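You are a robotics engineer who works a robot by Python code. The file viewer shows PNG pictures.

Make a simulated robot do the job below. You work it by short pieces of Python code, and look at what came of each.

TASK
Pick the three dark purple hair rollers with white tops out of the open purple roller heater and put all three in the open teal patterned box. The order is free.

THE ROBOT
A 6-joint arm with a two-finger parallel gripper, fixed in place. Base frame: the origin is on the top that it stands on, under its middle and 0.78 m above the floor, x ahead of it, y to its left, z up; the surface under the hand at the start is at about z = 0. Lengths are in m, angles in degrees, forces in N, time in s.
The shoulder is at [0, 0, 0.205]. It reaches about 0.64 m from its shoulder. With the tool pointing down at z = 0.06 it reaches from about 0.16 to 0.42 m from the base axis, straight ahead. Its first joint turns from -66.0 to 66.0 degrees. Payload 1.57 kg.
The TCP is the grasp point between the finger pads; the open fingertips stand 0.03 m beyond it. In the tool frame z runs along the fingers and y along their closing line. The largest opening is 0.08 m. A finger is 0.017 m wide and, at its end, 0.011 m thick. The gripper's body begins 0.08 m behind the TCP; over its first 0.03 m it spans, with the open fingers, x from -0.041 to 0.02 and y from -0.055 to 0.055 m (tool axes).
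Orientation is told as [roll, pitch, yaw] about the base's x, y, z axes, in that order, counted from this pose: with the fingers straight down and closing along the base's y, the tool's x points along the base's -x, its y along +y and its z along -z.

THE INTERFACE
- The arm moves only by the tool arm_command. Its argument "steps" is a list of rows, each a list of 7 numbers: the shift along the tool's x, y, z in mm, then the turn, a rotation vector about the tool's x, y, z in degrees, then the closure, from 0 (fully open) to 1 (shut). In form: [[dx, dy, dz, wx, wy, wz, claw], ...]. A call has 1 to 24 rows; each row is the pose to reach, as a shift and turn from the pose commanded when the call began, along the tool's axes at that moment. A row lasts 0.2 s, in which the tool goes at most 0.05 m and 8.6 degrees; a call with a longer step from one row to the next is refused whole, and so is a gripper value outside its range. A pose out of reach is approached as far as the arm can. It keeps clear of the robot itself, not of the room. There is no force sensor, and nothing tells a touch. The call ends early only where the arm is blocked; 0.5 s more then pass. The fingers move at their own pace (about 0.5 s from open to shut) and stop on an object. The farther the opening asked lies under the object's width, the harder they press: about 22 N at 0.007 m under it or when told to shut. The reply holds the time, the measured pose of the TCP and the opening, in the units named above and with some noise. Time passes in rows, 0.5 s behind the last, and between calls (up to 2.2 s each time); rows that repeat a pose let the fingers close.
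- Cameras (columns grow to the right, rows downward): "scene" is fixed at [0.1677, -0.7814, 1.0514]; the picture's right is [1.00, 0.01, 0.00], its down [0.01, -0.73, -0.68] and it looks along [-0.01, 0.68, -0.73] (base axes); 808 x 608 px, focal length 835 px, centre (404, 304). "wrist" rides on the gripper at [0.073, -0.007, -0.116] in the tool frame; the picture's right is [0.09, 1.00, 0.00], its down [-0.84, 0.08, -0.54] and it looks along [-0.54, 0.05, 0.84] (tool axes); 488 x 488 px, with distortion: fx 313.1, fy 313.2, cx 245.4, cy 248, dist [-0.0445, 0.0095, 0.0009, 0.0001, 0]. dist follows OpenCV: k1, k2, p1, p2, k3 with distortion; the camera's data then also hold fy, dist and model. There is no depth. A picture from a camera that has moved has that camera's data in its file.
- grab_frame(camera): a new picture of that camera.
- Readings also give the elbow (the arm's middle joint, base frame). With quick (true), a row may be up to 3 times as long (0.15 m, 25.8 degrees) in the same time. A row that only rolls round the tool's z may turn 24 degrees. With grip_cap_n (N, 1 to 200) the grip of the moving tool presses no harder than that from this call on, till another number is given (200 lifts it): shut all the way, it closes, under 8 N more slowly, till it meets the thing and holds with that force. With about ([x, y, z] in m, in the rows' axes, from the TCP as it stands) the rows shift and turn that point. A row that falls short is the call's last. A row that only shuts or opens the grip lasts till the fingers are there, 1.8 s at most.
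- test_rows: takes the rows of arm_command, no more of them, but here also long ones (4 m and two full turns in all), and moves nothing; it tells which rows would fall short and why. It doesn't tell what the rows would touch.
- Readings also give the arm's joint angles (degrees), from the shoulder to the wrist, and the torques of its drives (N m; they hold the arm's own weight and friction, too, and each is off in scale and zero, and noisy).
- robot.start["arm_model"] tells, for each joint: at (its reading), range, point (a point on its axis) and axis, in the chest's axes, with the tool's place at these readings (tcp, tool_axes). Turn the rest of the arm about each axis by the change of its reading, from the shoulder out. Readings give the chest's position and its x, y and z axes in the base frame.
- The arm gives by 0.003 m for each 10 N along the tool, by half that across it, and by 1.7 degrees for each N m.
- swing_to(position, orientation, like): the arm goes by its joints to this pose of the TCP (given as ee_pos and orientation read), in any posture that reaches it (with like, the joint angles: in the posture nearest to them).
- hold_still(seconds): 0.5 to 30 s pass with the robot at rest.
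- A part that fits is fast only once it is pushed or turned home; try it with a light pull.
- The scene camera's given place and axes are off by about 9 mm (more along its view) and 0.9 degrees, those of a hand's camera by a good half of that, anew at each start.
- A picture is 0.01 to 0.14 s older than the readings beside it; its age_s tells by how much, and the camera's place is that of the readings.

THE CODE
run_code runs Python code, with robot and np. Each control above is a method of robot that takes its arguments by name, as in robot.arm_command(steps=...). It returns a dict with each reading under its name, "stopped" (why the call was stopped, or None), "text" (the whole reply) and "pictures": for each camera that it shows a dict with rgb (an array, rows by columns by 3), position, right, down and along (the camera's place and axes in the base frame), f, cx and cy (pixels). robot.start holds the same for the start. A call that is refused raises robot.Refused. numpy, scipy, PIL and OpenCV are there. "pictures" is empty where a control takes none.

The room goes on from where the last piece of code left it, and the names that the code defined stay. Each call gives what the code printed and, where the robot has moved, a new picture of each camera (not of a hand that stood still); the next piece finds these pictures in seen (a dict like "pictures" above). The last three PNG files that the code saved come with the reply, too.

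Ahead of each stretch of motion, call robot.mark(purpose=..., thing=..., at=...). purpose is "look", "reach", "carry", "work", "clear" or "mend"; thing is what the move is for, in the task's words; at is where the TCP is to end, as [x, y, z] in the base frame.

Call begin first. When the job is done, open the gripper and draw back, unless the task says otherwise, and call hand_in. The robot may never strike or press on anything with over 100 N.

Request:
begin()

```text
The code runs in /workdir/runs/start0.
time_s: 0.0
ee_pos: [0.1729, 0.1504, 0.3114]
orientation: [0.1, -0.1, 0.1]
finger_gap: 0.0801
joint angles: [-51.3, 8.8, 0.0, 57.5, 0.0, 113.6, 51.2]
joint torques: [0.05, -2.05, 0.31, -2.22, -0.24, 0.0, 0.03]
elbow: [0.0375, 0.0474, 0.4252]
chest position: [0.0014, -0.0, 0.2049]
chest axes: [[1.0, 0.0004, 0.0], [-0.0004, 1.0, 0.0], [0.0, 0.0, 1.0]]
at 0 s; pictures: scene, wrist
```

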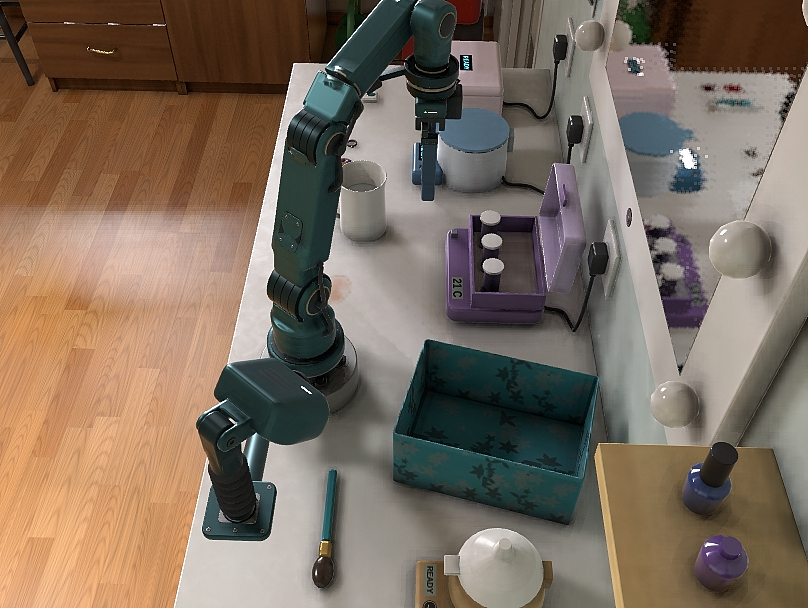

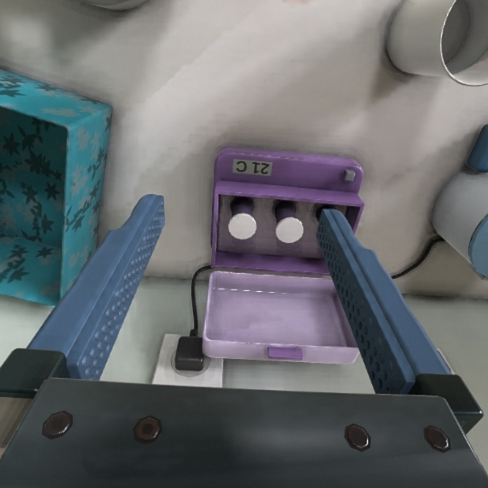

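```python
from PIL import Image
import cv2
s=robot.start
print(s.keys())
for k,v in s.items():
    if k!='pictures': print(k,v)
for c,p in s['pictures'].items():
    print(c,{k:v for k,v in p.items() if k!='rgb'})
def crop(p,box,sc,name):
    im=Image.fromarray(p['rgb']).crop(box)
    im=im.resize((im.width*sc,im.height*sc),Image.BICUBIC); im.save(name)
P0=s['pictures']
crop(P0['scene'],(430,150,610,340),5,'a.png')
crop(P0['wrist'],(190,130,390,380),4,'b.png')
crop(P0['scene'],(380,320,620,540),4,'c.png')
```

```text
dict_keys(['stopped', 'text', 'time_s', 'ee_pos', 'orientation', 'finger_gap', 'joint angles', 'joint torques', 'elbow', 'chest position', 'chest axes', 'pictures', 'arm_model'])
stopped None
text time_s: 0.0
ee_pos: [0.1729, 0.1504, 0.3114]
orientation: [0.1, -0.1, 0.1]
finger_gap: 0.0801
joint angles: [-51.3, 8.8, 0.0, 57.5, 0.0, 113.6, 51.2]
joint torques: [0.05, -2.05, 0.31, -2.22, -0.24, 0.0, 0.03]
elbow: [0.0375, 0.0474, 0.4252]
chest position: [0.0014, -0.0, 0.2049]
chest axes: [[1.0, 0.0004, 0.0], [-0.0004, 1.0, 0.0], [0.0, 0.0, 1.0]]
time_s 0.0
ee_pos [0.1729, 0.1504, 0.3114]
orientation [0.1, -0.1, 0.1]
finger_gap 0.0801
joint angles [-51.3, 8.8, 0.0, 57.5, 0.0, 113.6, 51.2]
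joint torques [0.05, -2.05, 0.31, -2.22, -0.24, 0.0, 0.03]
elbow [0.0375, 0.0474, 0.4252]
chest position [0.0014, -0.0, 0.2049]
chest axes [[1.0, 0.0004, 0.0], [-0.0004, 1.0, 0.0], [0.0, 0.0, 1.0]]
arm_model {'at': [-51.32, 8.76, 0.0, 57.49, 0.0, 113.61, 51.15], 'range': [[-64.0, 64.0], [-84.0, 118.0], [0.0, 0.0], [2.0, 147.0], [-164.0, 164.0], [-115.0, 115.0], [-172.0, 172.0]], 'point': [[0.0, 0.0, -0.105], [0.0, 0.0, 0.0], [0.0065, 0.0081, 0.0673], [0.0361, 0.0451, 0.2206], [0.0656, 0.0819, 0.267], [0.1723, 0.1505, 0.3199], [0.1724, 0.1506, 0.2609]], 'axis': [[0.0, 0.0, -1.0], [-0.7807, 0.625, 0.0], [0.0, 0.0, 0.0], [-0.7807, 0.625, 0.0], [0.572, 0.7146, 0.4027], [-0.7806, 0.625, 0.0], [0.0015, 0.0019, -1.0]], 'slides': [False, False, False, False, False, False, False], 'tcp': [0.1726, 0.1509, 0.1059], 'tool_axes': [[-1.0, -0.0029, -0.0016], [-0.0029, 1.0, 0.0019], [0.0015, 0.0019, -1.0]]}
scene {'position': array([ 0.1677, -0.7814,  1.0514]), 'right': array([0.9999, 0.0111, 0.    ]), 'down': array([ 0.0082, -0.7326, -0.6806]), 'along': array([-0.0076,  0.6806, -0.7326]), 'f': 835.2, 'cx': 404.0, 'cy': 304.0, 'age_s': 0.049}
wrist {'position': array([0.0994, 0.1445, 0.4277]), 'right': array([-0.0962,  0.9953,  0.0019]), 'down': array([0.8361, 0.0797, 0.5427]), 'along': array([ 0.54  ,  0.0539, -0.8399]), 'f': 313.1, 'cx': 245.4, 'cy': 248.0, 'fy': 313.2, 'dist': array([-0.0445,  0.0095,  0.0009,  0.0001,  0.    ]), 'model': 'radial', 'age_s': 0.053}
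at 0 s; pictures: a.png, b.png, c.png
```

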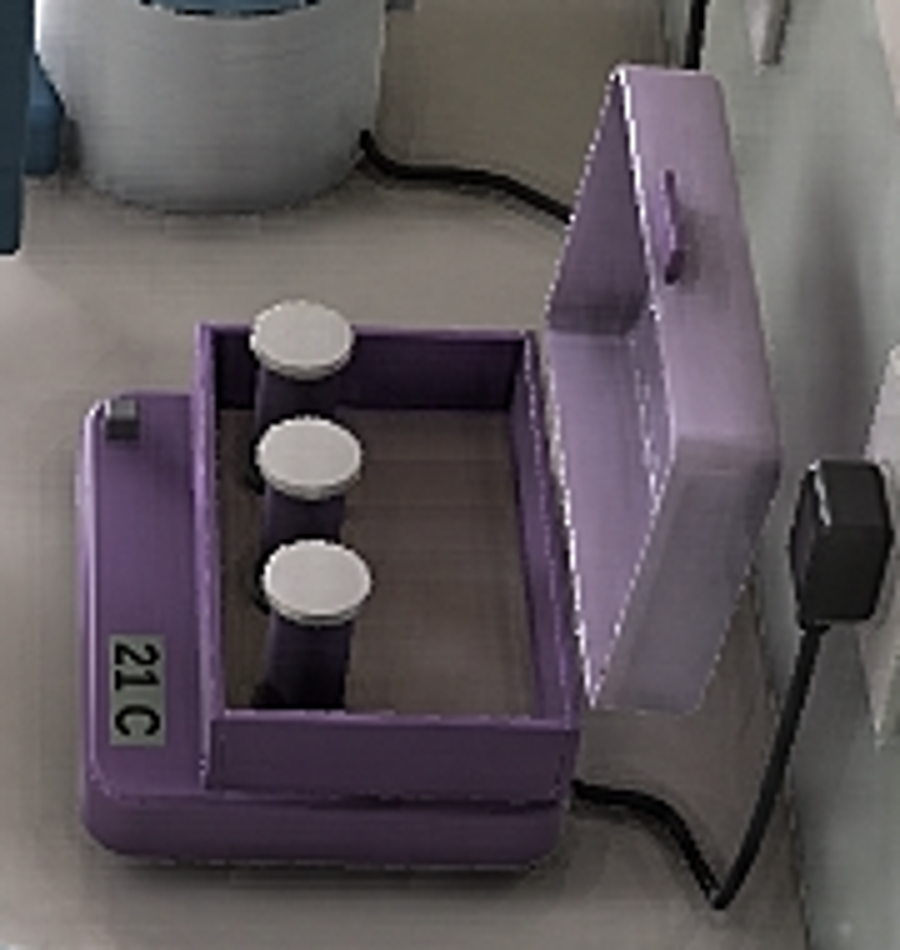

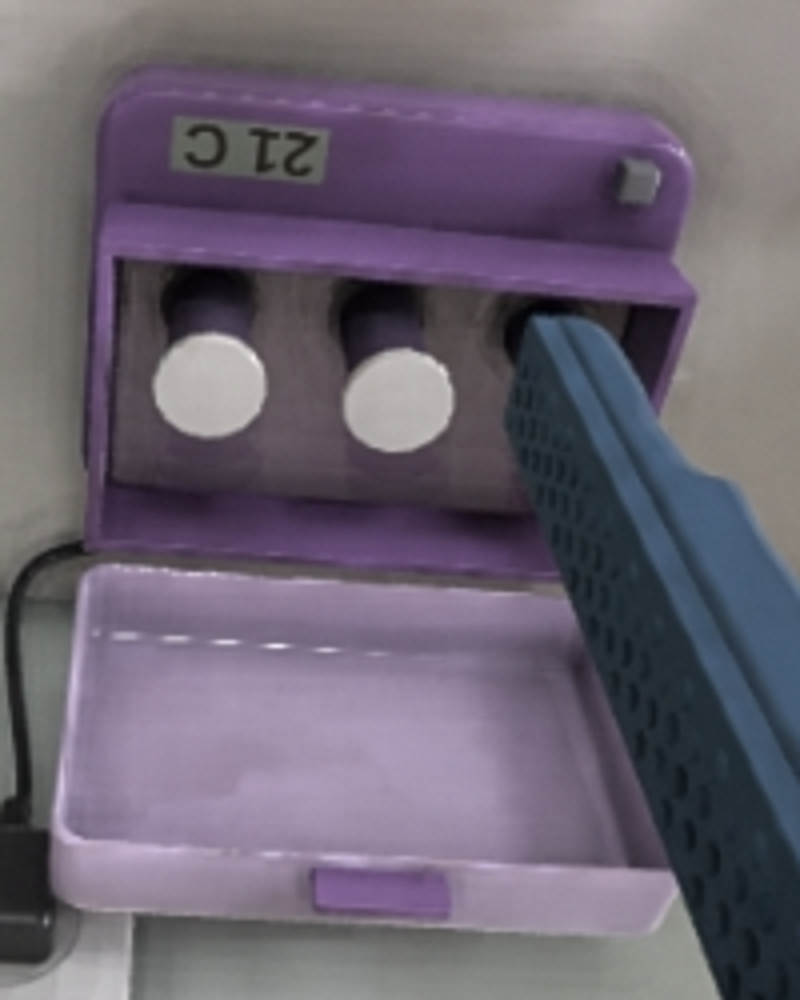

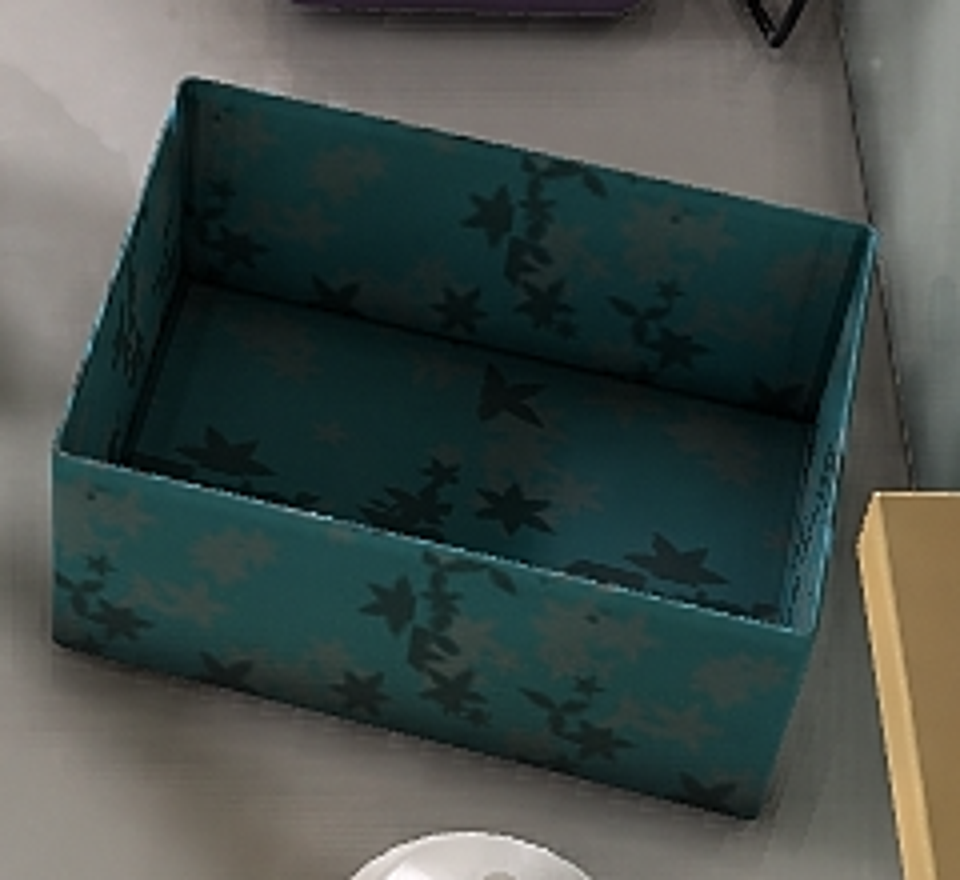

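```python
def ray(p,u,v):
    if 'dist' in p:
        K=np.array([[p['f'],0,p['cx']],[0,p['fy'],p['cy']],[0,0,1]])
        x,y=cv2.undistortPoints(np.array([[[u,v]]],float),K,np.array(p['dist']))[0,0]
    else:
        x,y=(u-p['cx'])/p['f'],(v-p['cy'])/p['f']
    d=p['along']+x*p['right']+y*p['down']
    return np.array(p['position']),d/np.linalg.norm(d)
def tri(*rs):
    A=np.zeros((3,3));b=np.zeros(3)
    for o,d in rs:
        M=np.eye(3)-np.outer(d,d);A+=M;b+=M@o
    X=np.linalg.solve(A,b)
    return X.round(4),[round(float(np.linalg.norm(np.cross(X-o,d))),4) for o,d in rs]
def onz(r,z):
    o,d=r;return (o+d*(z-o[2])/d[2]).round(4)
def proj(p,X):
    v=np.array(X)-p['position'];x=v@p['right']/(v@p['along']);y=v@p['down']/(v@p['along'])
    if 'dist' in p:
        k1,k2,p1,p2,k3=p['dist'];r=x*x+y*y;c=1+k1*r+k2*r*r
        x,y=x*c+2*p1*x*y+p2*(r+2*x*x),y*c+p1*(r+2*y*y)+2*p2*x*y
    return np.array([p['cx']+p['f']*x,p['cy']+p.get('fy',p['f'])*y])
S=P0['scene'];W=P0['wrist']
sa=lambda u,v:ray(S,430+u/5,150+v/5)
wb=lambda u,v:ray(W,190+u/4,130+v/4)
sc=lambda u,v:ray(S,380+u/4,320+v/4)
pairs={'r1':((316,579),(210,385)),'r2':((309,455),(399,400)),
'wall near-right':((212,714),(102,248)),'wall near-left':((200,324),(697,297)),'wall far-right':((575,724),(86,549)),
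'button':((121,408),(640,181)),'lid top right':((678,440),(58,838)),'lid top left':((618,68),(675,870)),'lid bot right':((592,708),(84,570)),
'disp':((137,690),(249,150)), 'lidback right':((775,455),(60,900))}
for k,(a,b) in pairs.items(): print(k,tri(sa(*a),wb(*b)))
print('box', tri(sc(186,78),ray(W,70,127)), tri(sc(186,78),ray(W,112,106)))
for z in (0.08,0.1,0.12):
    print(z,[onz(sc(*q),z) for q in [(186,78),(876,228),(812,635),(55,448)]])
print([onz(sc(*q),0) for q in [(55,642),(757,820),(190,280),(815,422)]])
print([onz(sa(*q),0) for q in [(100,850),(560,860)]])
for z in (.08,.09,.1): print([onz(sa(*q),z) for q in [(316,579),(309,455),(302,337)]])
```

```text
r1 (array([0.2874, 0.1636, 0.1134]), [0.0141, 0.0141])
r2 (array([0.2884, 0.2206, 0.1124]), [0.015, 0.015])
wall near-right (array([0.2549, 0.1277, 0.0921]), [0.012, 0.012])
wall near-left (array([0.257 , 0.3095, 0.0909]), [0.0159, 0.0159])
wall far-right (array([0.3712, 0.1283, 0.0837]), [0.0132, 0.0132])
button (array([0.2287, 0.2865, 0.0752]), [0.0156, 0.0156])
lid top right (array([0.3891, 0.1325, 0.1977]), [0.0148, 0.0148])
lid top left (array([0.3961, 0.3193, 0.189 ]), [0.0153, 0.0153])
lid bot right (array([0.3757, 0.1285, 0.0903]), [0.0135, 0.0135])
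disp (array([0.233 , 0.1686, 0.061 ]), [0.0128, 0.0128])
lidback right (array([0.4202, 0.1329, 0.1927]), [0.0133, 0.0133])
box (array([ 0.1819, -0.0049,  0.1379]), [0.0096, 0.0096]) (array([0.175 , 0.0229, 0.104 ]), [0.0174, 0.0174])
0.08 [array([0.1928, 0.0474, 0.08  ]), array([ 0.4456, -0.0221,  0.08  ]), array([ 0.3991, -0.1933,  0.08  ]), array([ 0.1461, -0.1219,  0.08  ])]
0.1 [array([0.1923, 0.0304, 0.1   ]), array([ 0.4398, -0.0377,  0.1   ]), array([ 0.3943, -0.2055,  0.1   ]), array([ 0.1465, -0.1355,  0.1   ])]
0.12 [array([0.1918, 0.0133, 0.12  ]), array([ 0.4341, -0.0533,  0.12  ]), array([ 0.3895, -0.2176,  0.12  ]), array([ 0.147 , -0.1491,  0.12  ])]
[array([ 0.1459, -0.1508,  0.    ]), array([ 0.3893, -0.2181,  0.    ]), array([0.1957, 0.0117, 0.    ]), array([ 0.4317, -0.0526,  0.    ])]
[array([0.2349, 0.1594, 0.    ]), array([0.3897, 0.1566, 0.    ])]
[array([0.3045, 0.2091, 0.08  ]), array([0.3059, 0.2695, 0.08  ]), array([0.3071, 0.3304, 0.08  ])]
[array([0.3031, 0.1989, 0.09  ]), array([0.3044, 0.2587, 0.09  ]), array([0.3056, 0.3189, 0.09  ])]
[array([0.3017, 0.1887, 0.1   ]), array([0.303 , 0.2479, 0.1   ]), array([0.3042, 0.3075, 0.1   ])]
at 0 s; pictures: none, as the robot has not moved
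```

```python
from PIL import ImageDraw
def overlay(p,box,scl,pts,name,lines=[]):
    im=Image.fromarray(p['rgb']).crop(box)
    im=im.resize((im.width*scl,im.height*scl),Image.BICUBIC); d=ImageDraw.Draw(im)
    f=lambda X:tuple((proj(p,X)-np.array(box[:2]))*scl)
    for X in pts:
        u,v=f(X); d.ellipse((u-3,v-3,u+3,v+3),outline=(255,0,0))
    for L in lines:
        d.line([f(X) for X in L],fill=(255,255,0))
    im.save(name)
tcp=np.array(s['ee_pos'])
pts=[tcp+[dx,dy,-0.03] for dx in(-.0085,.0085) for dy in (-.051,-.04,.04,.051)]
overlay(S,(380,40,500,220),6,pts+[tcp],'a.png')
circ=lambda c,r:[np.array(c)+[r*np.cos(a),r*np.sin(a),0] for a in np.linspace(0,2*np.pi,60)]
overlay(S,(240,260,380,430),6,[(0,0,0),(0,0,.1),(0,0,.205)],'b.png',[circ((0,0,0),.07)])
overlay(W,(0,150,488,450),2,pts+[tcp],'c.png')
```

```text
at 0 s; pictures: a.png, b.png, c.png
```

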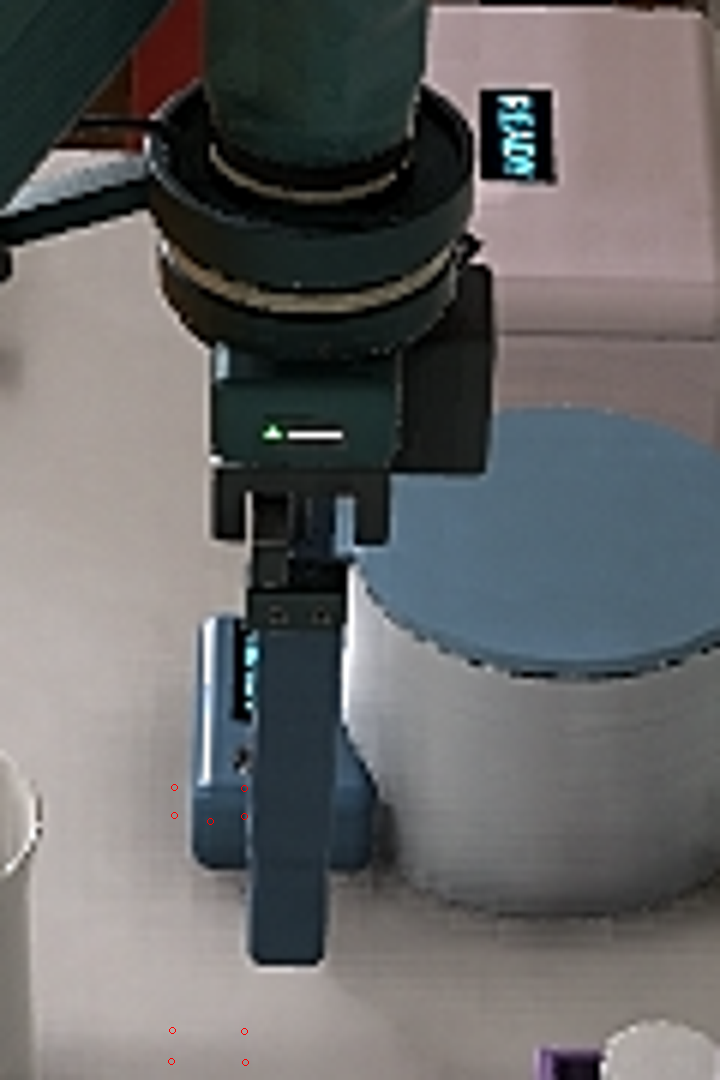

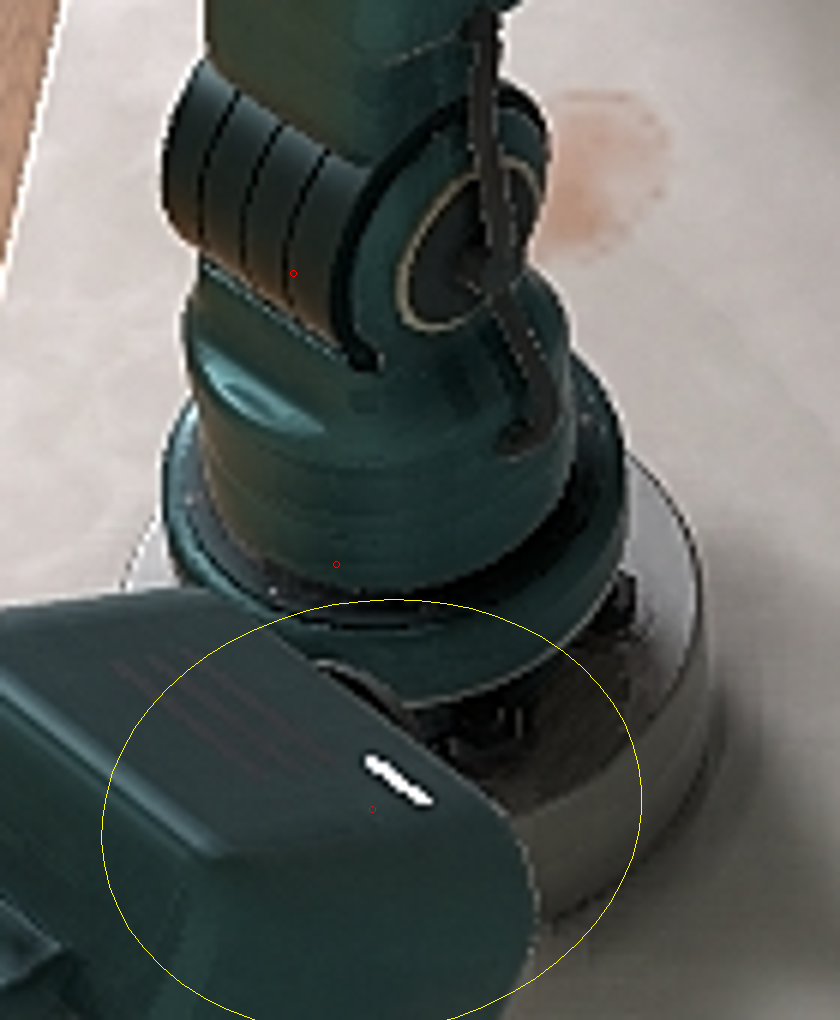

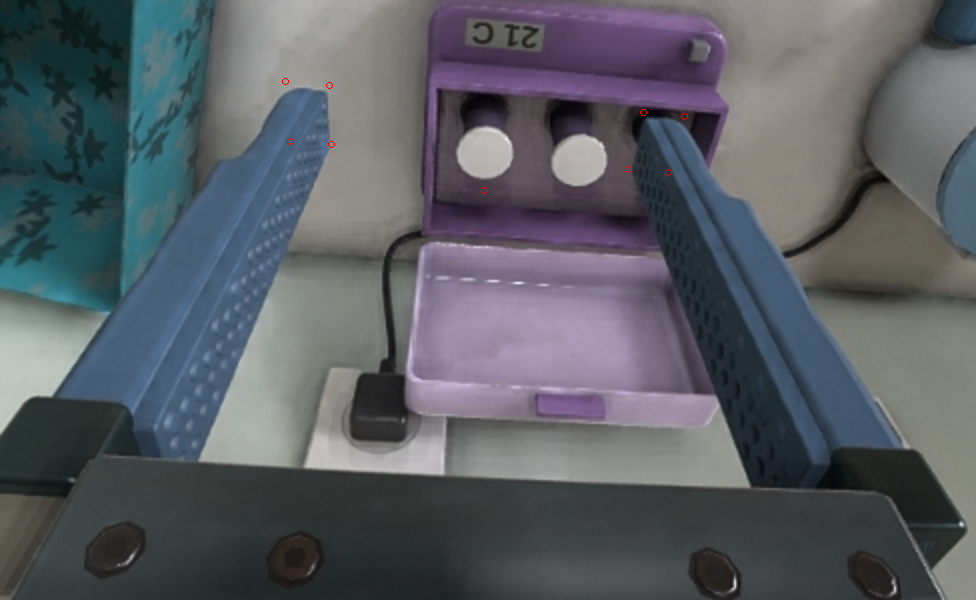

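```python
from scipy.spatial.transform import Rotation as Rot
from scipy.optimize import least_squares
R0=np.diag([-1.,1,-1])
def Rtool(o): return Rot.from_euler('xyz',o,degrees=True).as_matrix()@R0
def adj(p,x,R=np.eye(3)):
    q=dict(p); D=Rot.from_rotvec(R@x[3:6]).as_matrix()
    q['position']=p['position']+R@x[:3]
    for k in('right','down','along'): q[k]=D@p[k]
    return q
crop(W,(120,180,190,250),12,'a.png')
crop(W,(300,190,370,260),12,'b.png')
crop(W,(0,50,130,320),4,'c.png')
```

```text
at 0 s; pictures: a.png, b.png, c.png
```

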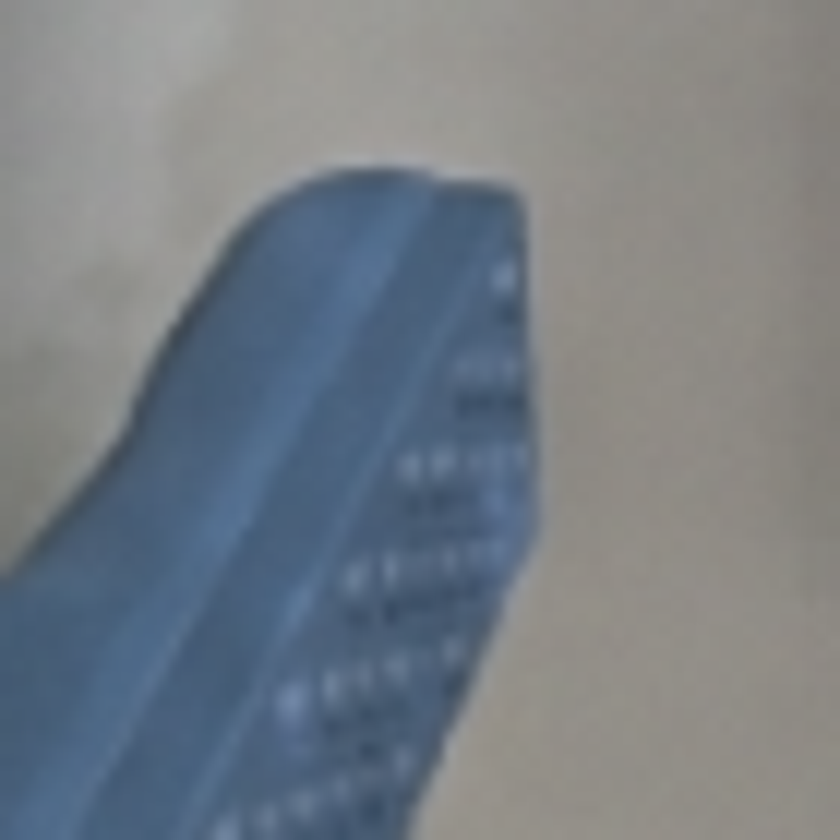

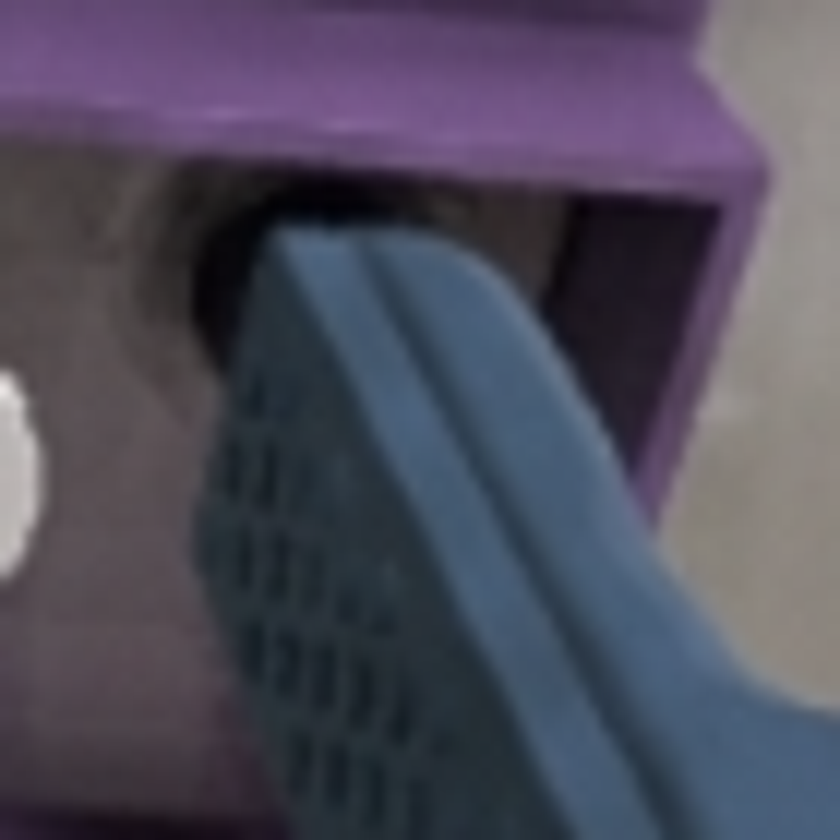

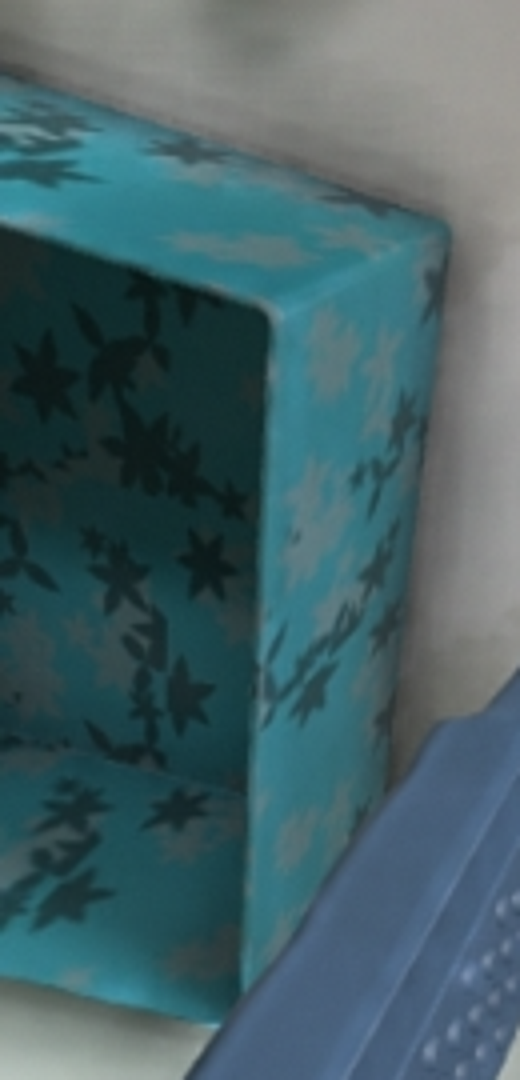

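```python
views={'S':(S,None),'W0':(W,s)}
obs={}  # name -> list of (view,u,v,sigma)
def add(n,v,uv,sg=1.0): obs.setdefault(n,[]).append((v,uv[0],uv[1],sg))
for k,(a,b) in pairs.items():
    sg=0.5 if k in('r1','r2','disp') else 1.2
    add(k,'S',(430+a[0]/5,150+a[1]/5),sg); add(k,'W0',(190+b[0]/4,130+b[1]/4),sg)
add('boxNL','S',(380+186/4,320+78/4));add('boxNL','W0',(68,127))
add('boxFL','S',(380+876/4,320+228/4),2);add('boxFL','W0',(60,306),3)
add('boxNLb','S',(380+188/4,320+280/4),2);add('boxNLb','W0',(112.5,106),2)
fixed=[('S',tcp+Rtool(s['orientation'])@[0,-.050,.03],(427.7,200.8),1.0),
 ('W0',tcp+Rtool(s['orientation'])@[0,-.04,.03],(164.3,210.3),1.0),
 ('W0',tcp+Rtool(s['orientation'])@[0,.04,.03],(319.6,222.5),1.0),
 ('S',np.array([0.0014,0,.205]),(240+350/6,260+198/6),3.0)]
zfix={'boxNLb':(0.001,0.002)}
samez=[('r1','r2'),('wall near-right','wall near-left'),('wall near-right','wall far-right'),('lid top right','lid top left'),('boxNL','boxFL')]
def cams(x):
    out={}
    for k,(p,r) in views.items():
        out[k]=adj(p,x[:6]) if r is None else adj(p,x[6:12],Rtool(r['orientation']))
    return out
def solve():
    names=list(obs)
    X0=np.concatenate([np.zeros(12)]+[tri(*[ray(views[v][0],u,w) for v,u,w,_ in obs[n]])[0] for n in names])
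    def res(x):
        C=cams(x);P={n:x[12+3*i:15+3*i] for i,n in enumerate(names)}
        r=[x[:3]/.006,x[3:6]/np.radians(.6),x[6:9]/.003,x[9:12]/np.radians(.35)]
        for n in names:
            for v,u,w,sg in obs[n]: r.append((proj(C[v],P[n])-[u,w])/sg)
        for v,X,uv,sg in fixed: r.append((proj(C[v],X)-uv)/sg)
        for n,(z,sg) in zfix.items(): r.append([(P[n][2]-z)/sg])
        for a,b in samez: r.append([(P[a][2]-P[b][2])/.001])
        return np.concatenate(r)
    o=least_squares(res,X0,loss='soft_l1',x_scale=0.01)
    x=o.x;C=cams(x);P={n:x[12+3*i:15+3*i] for i,n in enumerate(names)}
    cov=np.linalg.inv(o.jac.T@o.jac);sd=np.sqrt(np.diag(cov))
    print('cost',o.cost,'S',x[:3].round(4),np.degrees(x[3:6]).round(2),'W',x[6:9].round(4),np.degrees(x[9:12]).round(2))
    for i,n in enumerate(names): print(n,P[n].round(4),sd[12+3*i:15+3*i].round(4),[(proj(C[v],P[n])-[u,w]).round(1).tolist() for v,u,w,_ in obs[n]])
    for v,X,uv,sg in fixed: print(v,(proj(C[v],X)-uv).round(1))
    return x,C,P
x,C,P=solve()
Sc=C['S']
print('r3',onz(ray(Sc,430+302/5,150+337/5),P['r1'][2]))
print('box rim',[onz(ray(Sc,380+q[0]/4,320+q[1]/4),P['boxNL'][2]) for q in [(186,78),(876,228),(812,635),(55,448)]])
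print('box bottom',[onz(ray(Sc,380+q[0]/4,320+q[1]/4),0) for q in [(55,642),(757,820),(190,280),(815,422)]])
overlay(Sc,(240,260,380,430),6,[(0,0,0),(0,0,.1),(0,0,.205)],'b.png',[circ((0,0,0),.075)])
```

```text
cost 6.502387077020138 S [-0.0024  0.0016 -0.0066] [-0.89  0.22  0.74] W [ 0.0001 -0.0001  0.0018] [-0.07  0.01  0.15]
r1 [0.2809 0.1591 0.0958] [0.0017 0.0014 0.0027] [[-0.0, 0.1], [0.1, 0.0]]
r2 [0.2811 0.2166 0.0957] [0.0018 0.0016 0.0028] [[-0.2, 0.0], [-0.0, 0.2]]
wall near-right [0.2496 0.1233 0.0708] [0.0022 0.0018 0.0033] [[0.9, -0.0], [0.1, -0.7]]
wall near-left [0.2494 0.3085 0.0707] [0.0022 0.0028 0.0034] [[-0.1, -0.3], [-0.1, 0.1]]
wall far-right [0.3635 0.1222 0.0707] [0.0027 0.0022 0.0033] [[0.3, -0.4], [-0.2, -0.4]]
button [0.2224 0.2901 0.0466] [0.0024 0.0036 0.006 ] [[-0.3, 0.2], [0.1, 0.3]]
lid top right [0.3791 0.1258 0.1875] [0.0027 0.0019 0.0029] [[-0.4, 1.4], [0.4, 0.5]]
lid top left [0.378  0.3033 0.1874] [0.0032 0.0027 0.0029] [[-0.5, 0.3], [0.1, 0.6]]
lid bot right [0.3679 0.1224 0.0775] [0.0027 0.0022 0.0037] [[0.2, -0.2], [-0.1, -0.2]]
disp [0.2273 0.1664 0.0357] [0.0017 0.0016 0.0033] [[0.4, -0.1], [-0.0, -0.3]]
lidback right [0.4089 0.1262 0.1846] [0.0027 0.002  0.0028] [[0.0, -0.1], [-0.0, -0.1]]
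boxNL [ 0.1756 -0.0155  0.1202] [0.0015 0.0017 0.0023] [[0.2, 0.1], [0.1, -0.1]]
boxFL [ 0.4133 -0.0768  0.1201] [0.0035 0.0035 0.0025] [[-0.3, -0.3], [-0.7, 1.3]]
boxNLb [ 0.1761 -0.0166  0.0007] [0.0029 0.0028 0.0019] [[-1.2, -0.3], [-0.3, 0.9]]
S [-0.5 -0. ]
W0 [ 0.5 -0.2]
W0 [-0.7  0.1]
S [ 2.7 -3.4]
r3 [0.2816 0.274  0.0958]
box rim [array([ 0.1753, -0.0152,  0.1202]), array([ 0.4136, -0.0773,  0.1202]), array([ 0.3726, -0.2372,  0.1202]), array([ 0.1334, -0.1731,  0.1202])]
box bottom [array([ 0.1318, -0.1753,  0.    ]), array([ 0.3724, -0.2384,  0.    ]), array([ 0.1787, -0.0166,  0.    ]), array([ 0.4113, -0.0767,  0.    ])]
at 0 s; pictures: b.png
```

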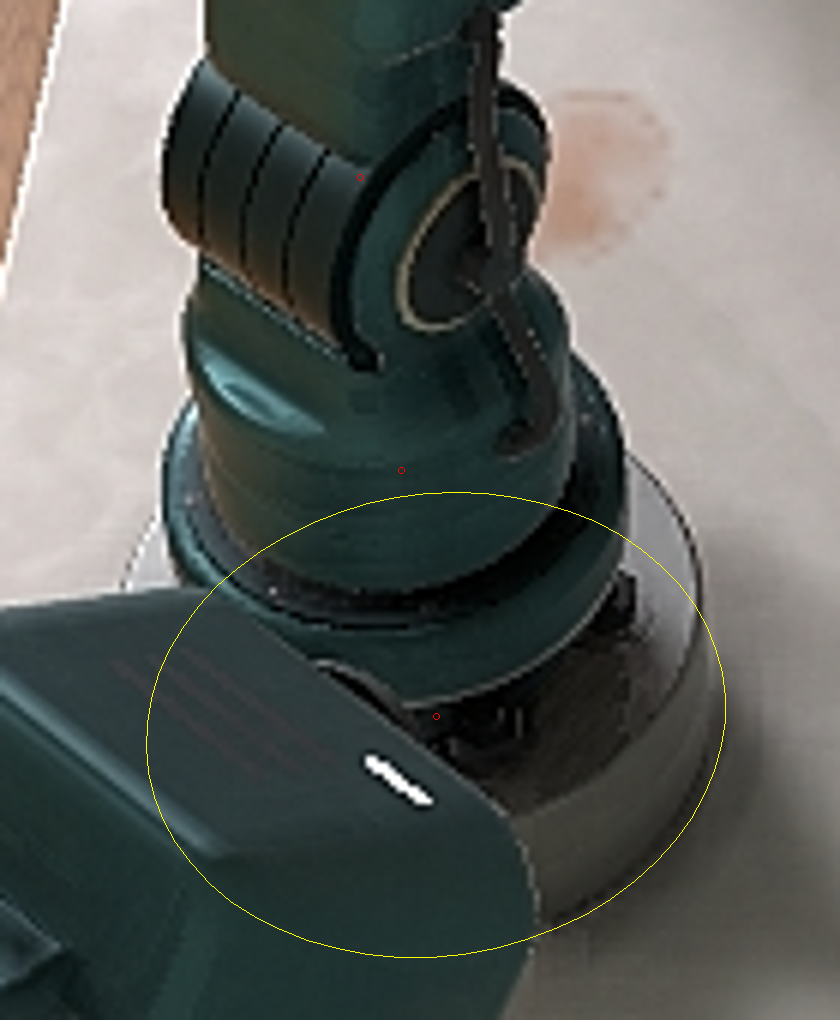

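```python
cmd={'p':np.array(s['ee_pos']),'R':Rtool(s['orientation']),'c':0.0}
def row(p,o,c):
    R=Rtool(o) if np.ndim(o)==1 else o
    d=cmd['R'].T@(np.array(p)-cmd['p'])*1000
    w=Rot.from_matrix(cmd['R'].T@R).as_rotvec(degrees=True)
    return [*map(float,d),*map(float,w),float(c)]
def test(L):
    r=robot.test_rows(steps=[row(p,o,0.4) for p,o in L]);print(r['text'])
Z=[0,0,0]
test([((.281,.159,.16),Z),((.281,.159,.09),Z),((.281,.159,.18),Z),((.281,.159,.21),Z),((.28,-.12,.21),Z),((.33,-.14,.2),Z),((.33,-.14,.06),Z)])
test([((.281,.217,.16),Z),((.281,.217,.09),Z),((.281,.217,.18),Z),((.281,.217,.20),Z)])
test([((.281,.274,.14),Z),((.281,.274,.09),Z),((.281,.274,.15),Z),((.281,.274,.16),Z),((.281,.274,.17),Z),((.281,.274,.18),Z)])
T=[0,-10,0]
print(Rtool(T)[:,2])
test([((.281,.274,.14),T),((.281,.274,.09),T),((.281,.274,.17),T),((.281,.274,.19),T),((.281,.274,.21),T)])
```

```text
every row is in reach
every row is in reach
would fall short: row 4, 5, 6 (row 4: the arm is stretched; short by 0.005 m and 0.0 degrees; no clear posture reaches the last pose from here; it does with the tool turned by [15.0, 0.0, 0.0] degrees about the base axes)
[ 0.17364818  0.         -0.98480775]
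every row is in reach
at 0 s; pictures: scene, wrist
```

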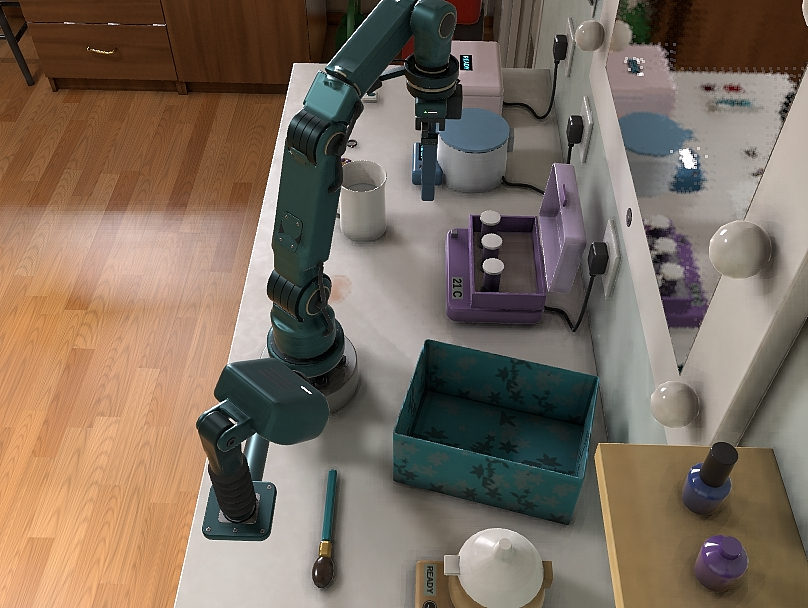

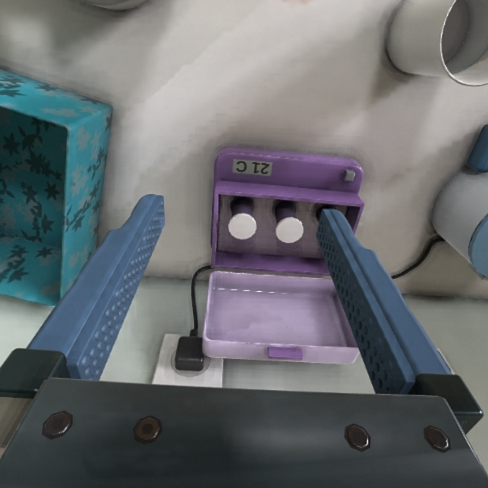

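```python
def make(way,n=None,rad=0.03,vmax=0.036,c=None,cwin=(0,1)):
    """way: list of (p, orientation); corners rounded by rad; returns list of (p,R,claw)"""
    Ps=[cmd['p']]+[np.array(w[0],float) for w in way]
    Rs=[cmd['R']]+[Rtool(w[1]) for w in way]
    rv=[Rot.from_matrix(R@cmd['R'].T).as_rotvec() for R in Rs]
    Q=[np.r_[p,r] for p,r in zip(Ps,rv)]
    rads=np.broadcast_to(rad,(max(len(Q)-2,1),))
    pts=[Q[0]]
    for i in range(1,len(Q)-1):
        la=np.linalg.norm((Q[i]-Q[i-1])[:3]);lb=np.linalg.norm((Q[i+1]-Q[i])[:3])
        a=Q[i]+(Q[i-1]-Q[i])*min(rads[i-1]/la,0.5);b=Q[i]+(Q[i+1]-Q[i])*min(rads[i-1]/lb,0.5)
        for t in np.linspace(0,1,15): pts.append((1-t)**2*a+2*t*(1-t)*Q[i]+t*t*b)
    pts.append(Q[-1]);pts=np.array(pts)
    d=np.diff(pts,axis=0);L=np.r_[0,np.cumsum(np.maximum(np.linalg.norm(d[:,:3],axis=1),np.linalg.norm(d[:,3:],axis=1)*0.3)+1e-9)]
    if n is None: n=int(np.ceil(L[-1]/vmax))+2
    k=np.arange(n)+.5; w=np.minimum(np.minimum(k/2.0,(n-k)/2.5),1); u=np.cumsum(w)/w.sum()
    out=[]
    for t in u:
        q=np.array([np.interp(t*L[-1],L,pts[:,j]) for j in range(6)])
        cc=cmd['c'] if c is None else cmd['c']+(c-cmd['c'])*np.clip((t-cwin[0])/(cwin[1]-cwin[0]),0,1)
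        out.append((q[:3],Rot.from_rotvec(q[3:]).as_matrix()@cmd['R'],float(np.clip(cc,0,1))))
    return out
def go(path,**kw):
    rows=[row(*q) for q in path]
    r=robot.arm_command(steps=rows,**kw)
    cmd['p'],cmd['R'],cmd['c']=path[-1]
    print(len(rows),'rows; stopped',r['stopped'],'aim',np.round(cmd['p'],4),'at',r['ee_pos'],r['orientation'],'gap',r['finger_gap'],'q',r['joint angles'],'tq',r['joint torques'])
    return r
robot.mark(purpose='reach',thing='nearest hair roller',at=[.281,.159,.15])
r1=go(make([((.272,.158,.21),Z),((.281,.159,.15),Z)],c=0.41,cwin=(0,.7),rad=.05))
```

```text
8 rows; stopped None aim [0.281 0.159 0.15 ] at [0.2808, 0.1595, 0.1486] [0.0, 0.1, 0.2] gap 0.048 q [-36.8, 28.4, 0.0, 77.2, 0.2, 74.6, 36.6] tq [-0.04, -3.35, 0.27, -2.29, -0.29, -0.06, 0.05]
at 2 s; pictures: scene, wrist
```

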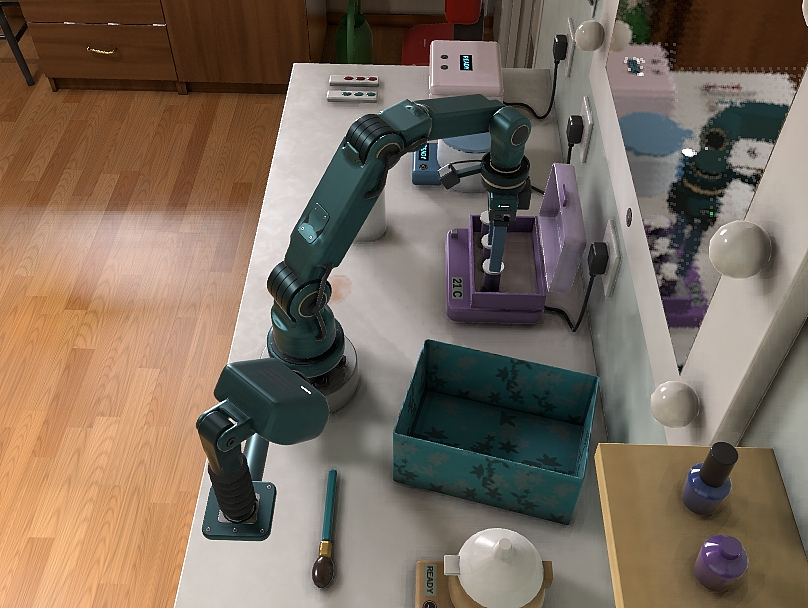

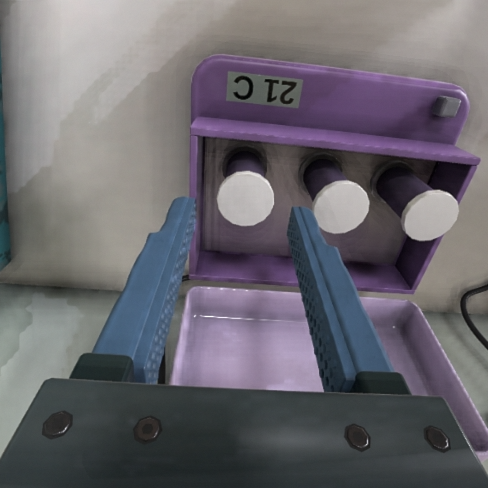

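```python
W1=seen['wrist'];S1=seen['scene']
print({k:v for k,v in W1.items() if k!='rgb'})
crop(W1,(170,120,330,300),6,'a.png')
crop(W1,(320,80,488,310),5,'b.png')
crop(S1,(460,170,550,320),7,'c.png')
```

```text
{'position': array([0.2085, 0.1536, 0.2662]), 'right': array([-9.460e-02,  9.956e-01, -2.000e-04]), 'down': array([0.839 , 0.0798, 0.5382]), 'along': array([ 0.5358,  0.0508, -0.8427]), 'f': 313.1, 'cx': 245.4, 'cy': 248.0, 'fy': 313.2, 'dist': array([-0.0445,  0.0095,  0.0009,  0.0001,  0.    ]), 'model': 'radial', 'age_s': 0.03}
at 2 s; pictures: a.png, b.png, c.png
```

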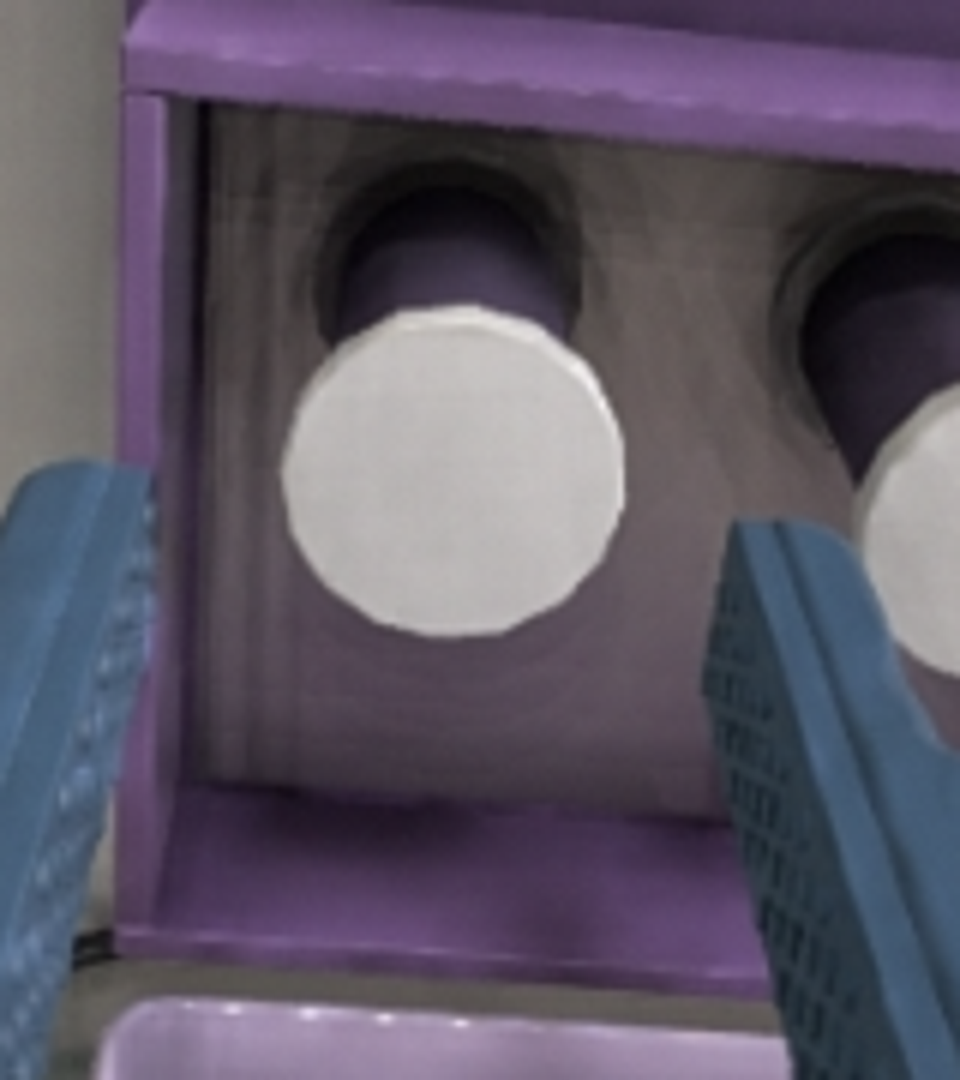

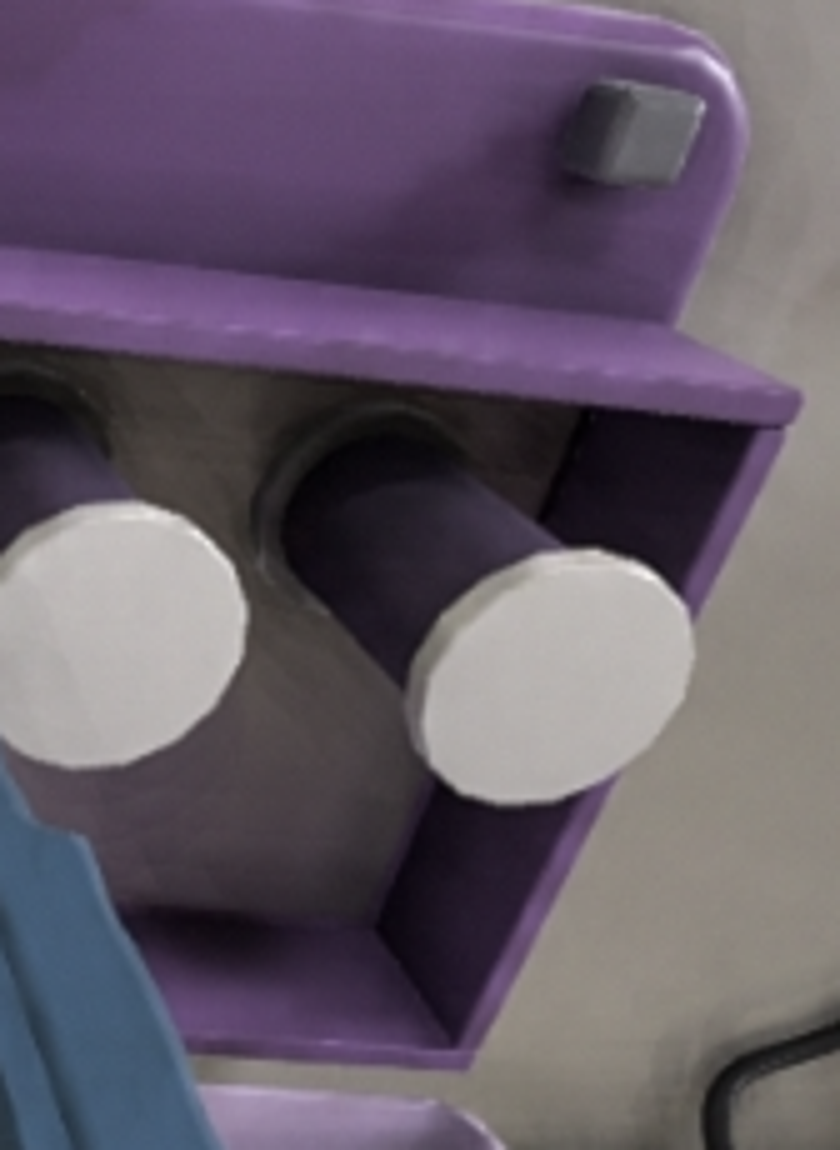

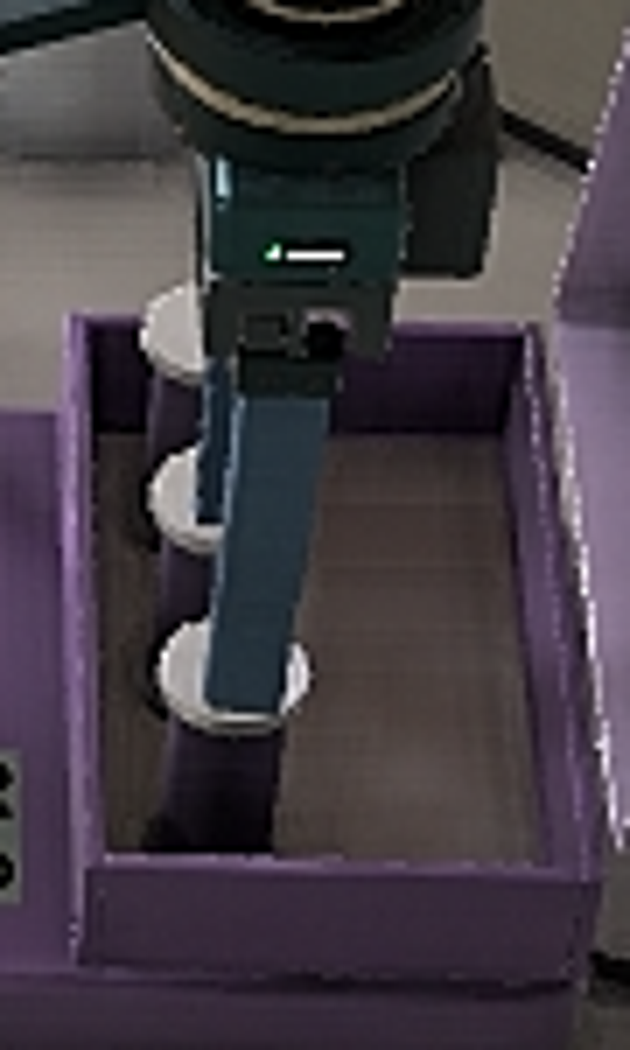

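```python
views['W1']=(W1,r1)
wa=lambda u,v:(170+u/6,120+v/6); wb1=lambda u,v:(320+u/5,80+v/5)
add('r1','W1',wa(454,480),.7); add('r2','W1',wb1(108,640),.9); add('r3','W1',wb1(557,682),.7); add('r3','S',(430+302/5,150+337/5),.5)
add('wall near-right','W1',wa(124,62),1.2); add('wall near-left','W1',wb1(803,392),1.2); add('wall far-right','W1',wa(113,952),1.2)
add('button','W1',wb1(660,135),1.2); add('disp','W1',(264.5,90.5),1.0)
Rt=Rtool(r1['orientation']);t1=np.array(r1['ee_pos'])
fixed+= [('S',t1+Rt@[0,-.034,.03],(460+243/7,170+711/7),1.0),('W1',t1+Rt@[0,-.024,.03],wa(154,550),1.0),('W1',t1+Rt@[0,.024,.03],wa(719,605),1.0)]
samez+=[('r2','r3')]
x,C,P=solve()
Wc=C['W1'];zt=P['r1'][2]
print('cap',[onz(ray(Wc,*wa(*q)),zt) for q in [(282,470),(626,490),(450,636),(460,325)]])
print('wall inner',onz(ray(Wc,*wa(163,400)),P['wall near-right'][2]))
for z in (.03,.035,.04,.045): print(z,'body bottom',[onz(ray(Wc,*wa(*q)),z) for q in [(340,290),(563,300),(452,185)]], onz(ray(Wc,*wb1(377,928)),z))
print(tri(ray(Wc,*wb1(377,928)),ray(C['S'],430+512/5,150+407/5)))
```

```text
cost 11.916233638344695 S [-0.0043  0.0014 -0.0047] [-0.95 -0.03  0.81] W [ 0.0011 -0.0012  0.0024] [-0.43 -0.28 -0.06]
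r1 [0.2829 0.161  0.0942] [0.0009 0.0005 0.0017] [[0.1, 0.1], [0.1, 0.2], [-0.0, -0.2]]
r2 [0.2828 0.2189 0.0939] [0.001  0.0009 0.0018] [[-0.1, -0.0], [0.0, 0.1], [-0.1, -0.0]]
wall near-right [0.252  0.1251 0.0687] [0.001  0.0008 0.0021] [[1.3, 0.1], [0.1, -0.2], [0.0, -0.2]]
wall near-left [0.2508 0.3105 0.0685] [0.0013 0.0021 0.0023] [[-0.3, -0.1], [-1.1, -0.3], [0.4, 0.3]]
wall far-right [0.3658 0.1241 0.0688] [0.0016 0.0009 0.0021] [[0.3, -0.1], [-0.3, -0.7], [0.1, 0.1]]
button [0.2251 0.2943 0.0423] [0.0012 0.0028 0.0043] [[0.2, 0.3], [0.2, 0.7], [-0.0, -0.4]]
lid top right [0.3806 0.1272 0.1872] [0.0022 0.0016 0.0024] [[-0.4, 1.4], [0.4, 0.5]]
lid top left [0.3797 0.306  0.1871] [0.0026 0.0022 0.0024] [[-0.4, -0.0], [-0.1, 0.4]]
lid bot right [0.3701 0.1244 0.0762] [0.0021 0.0017 0.0031] [[0.2, -0.2], [-0.1, -0.3]]
disp [0.2295 0.1687 0.0329] [0.0009 0.0009 0.0021] [[0.5, -0.1], [0.2, -0.0], [-0.3, -0.6]]
lidback right [0.4106 0.1277 0.1844] [0.0022 0.0016 0.0024] [[0.1, -0.1], [-0.0, -0.1]]
boxNL [ 0.1769 -0.0145  0.1188] [0.0012 0.0013 0.002 ] [[0.0, 0.1], [0.1, -0.0]]
boxFL [ 0.4157 -0.0751  0.1187] [0.0031 0.0029 0.0022] [[-0.4, -0.2], [-0.5, 1.3]]
boxNLb [ 0.178  -0.0151  0.0002] [0.0026 0.0027 0.0021] [[-1.3, -1.2], [-0.8, 1.1]]
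r3 [0.2831 0.2765 0.0938] [0.0012 0.0017 0.0021] [[-0.0, 0.1], [-0.2, 0.0]]
S [-1.  0.]
W0 [0.2 0.4]
W0 [-1.1  0.8]
S [ 2.1 -3.9]
S [-0.4 -0.4]
W1 [ 1.3 -0.1]
W1 [-0.6 -1.9]
cap [array([0.2835, 0.1442, 0.0942]), array([0.2825, 0.178 , 0.0942]), array([0.3004, 0.1623, 0.0942]), array([0.2673, 0.1601, 0.0942])]
wall inner [0.2878 0.1295 0.0687]
0.03 body bottom [array([0.2867, 0.1473, 0.03  ]), array([0.2854, 0.1758, 0.03  ]), array([0.2721, 0.1602, 0.03  ])] [0.3644 0.3102 0.03  ]
0.035 body bottom [array([0.285 , 0.1474, 0.035 ]), array([0.2837, 0.1753, 0.035 ]), array([0.2707, 0.1601, 0.035 ])] [0.361  0.3069 0.035 ]
0.04 body bottom [array([0.2833, 0.1475, 0.04  ]), array([0.2821, 0.1748, 0.04  ]), array([0.2693, 0.1599, 0.04  ])] [0.3577 0.3035 0.04  ]
0.045 body bottom [array([0.2816, 0.1476, 0.045 ]), array([0.2804, 0.1743, 0.045 ]), array([0.2679, 0.1597, 0.045 ])] [0.3543 0.3001 0.045 ]
(array([0.3634, 0.3093, 0.0322]), [0.0006, 0.0006])
at 2 s; pictures: none, as the robot has not moved
```

```python
robot.mark(purpose='reach',thing='nearest hair roller',at=[.283,.161,.104])
r=go(make([((.2828,.1607,.13),Z),((.2828,.1607,.1055),Z)],n=4))
if not r['stopped']:
    r=go([(cmd['p'],cmd['R'],0.68)])
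```

```text
4 rows; stopped None aim [0.2828 0.1607 0.1055] at [0.2829, 0.1595, 0.1045] [0.0, 0.1, 0.2] gap 0.048 q [-36.8, 31.9, 0.0, 84.9, 0.2, 63.2, 36.5] tq [-0.06, -3.18, 0.27, -2.08, -0.24, -0.06, 0.03]
1 rows; stopped None aim [0.2828 0.1607 0.1055] at [0.2829, 0.1596, 0.1044] [0.0, 0.1, 0.2] gap 0.0326 q [-36.8, 31.9, 0.0, 84.9, 0.2, 63.2, 36.5] tq [0.1, -3.24, 0.3, -2.35, -0.27, 0.05, 0.01]
at 4 s; pictures: scene, wrist
```

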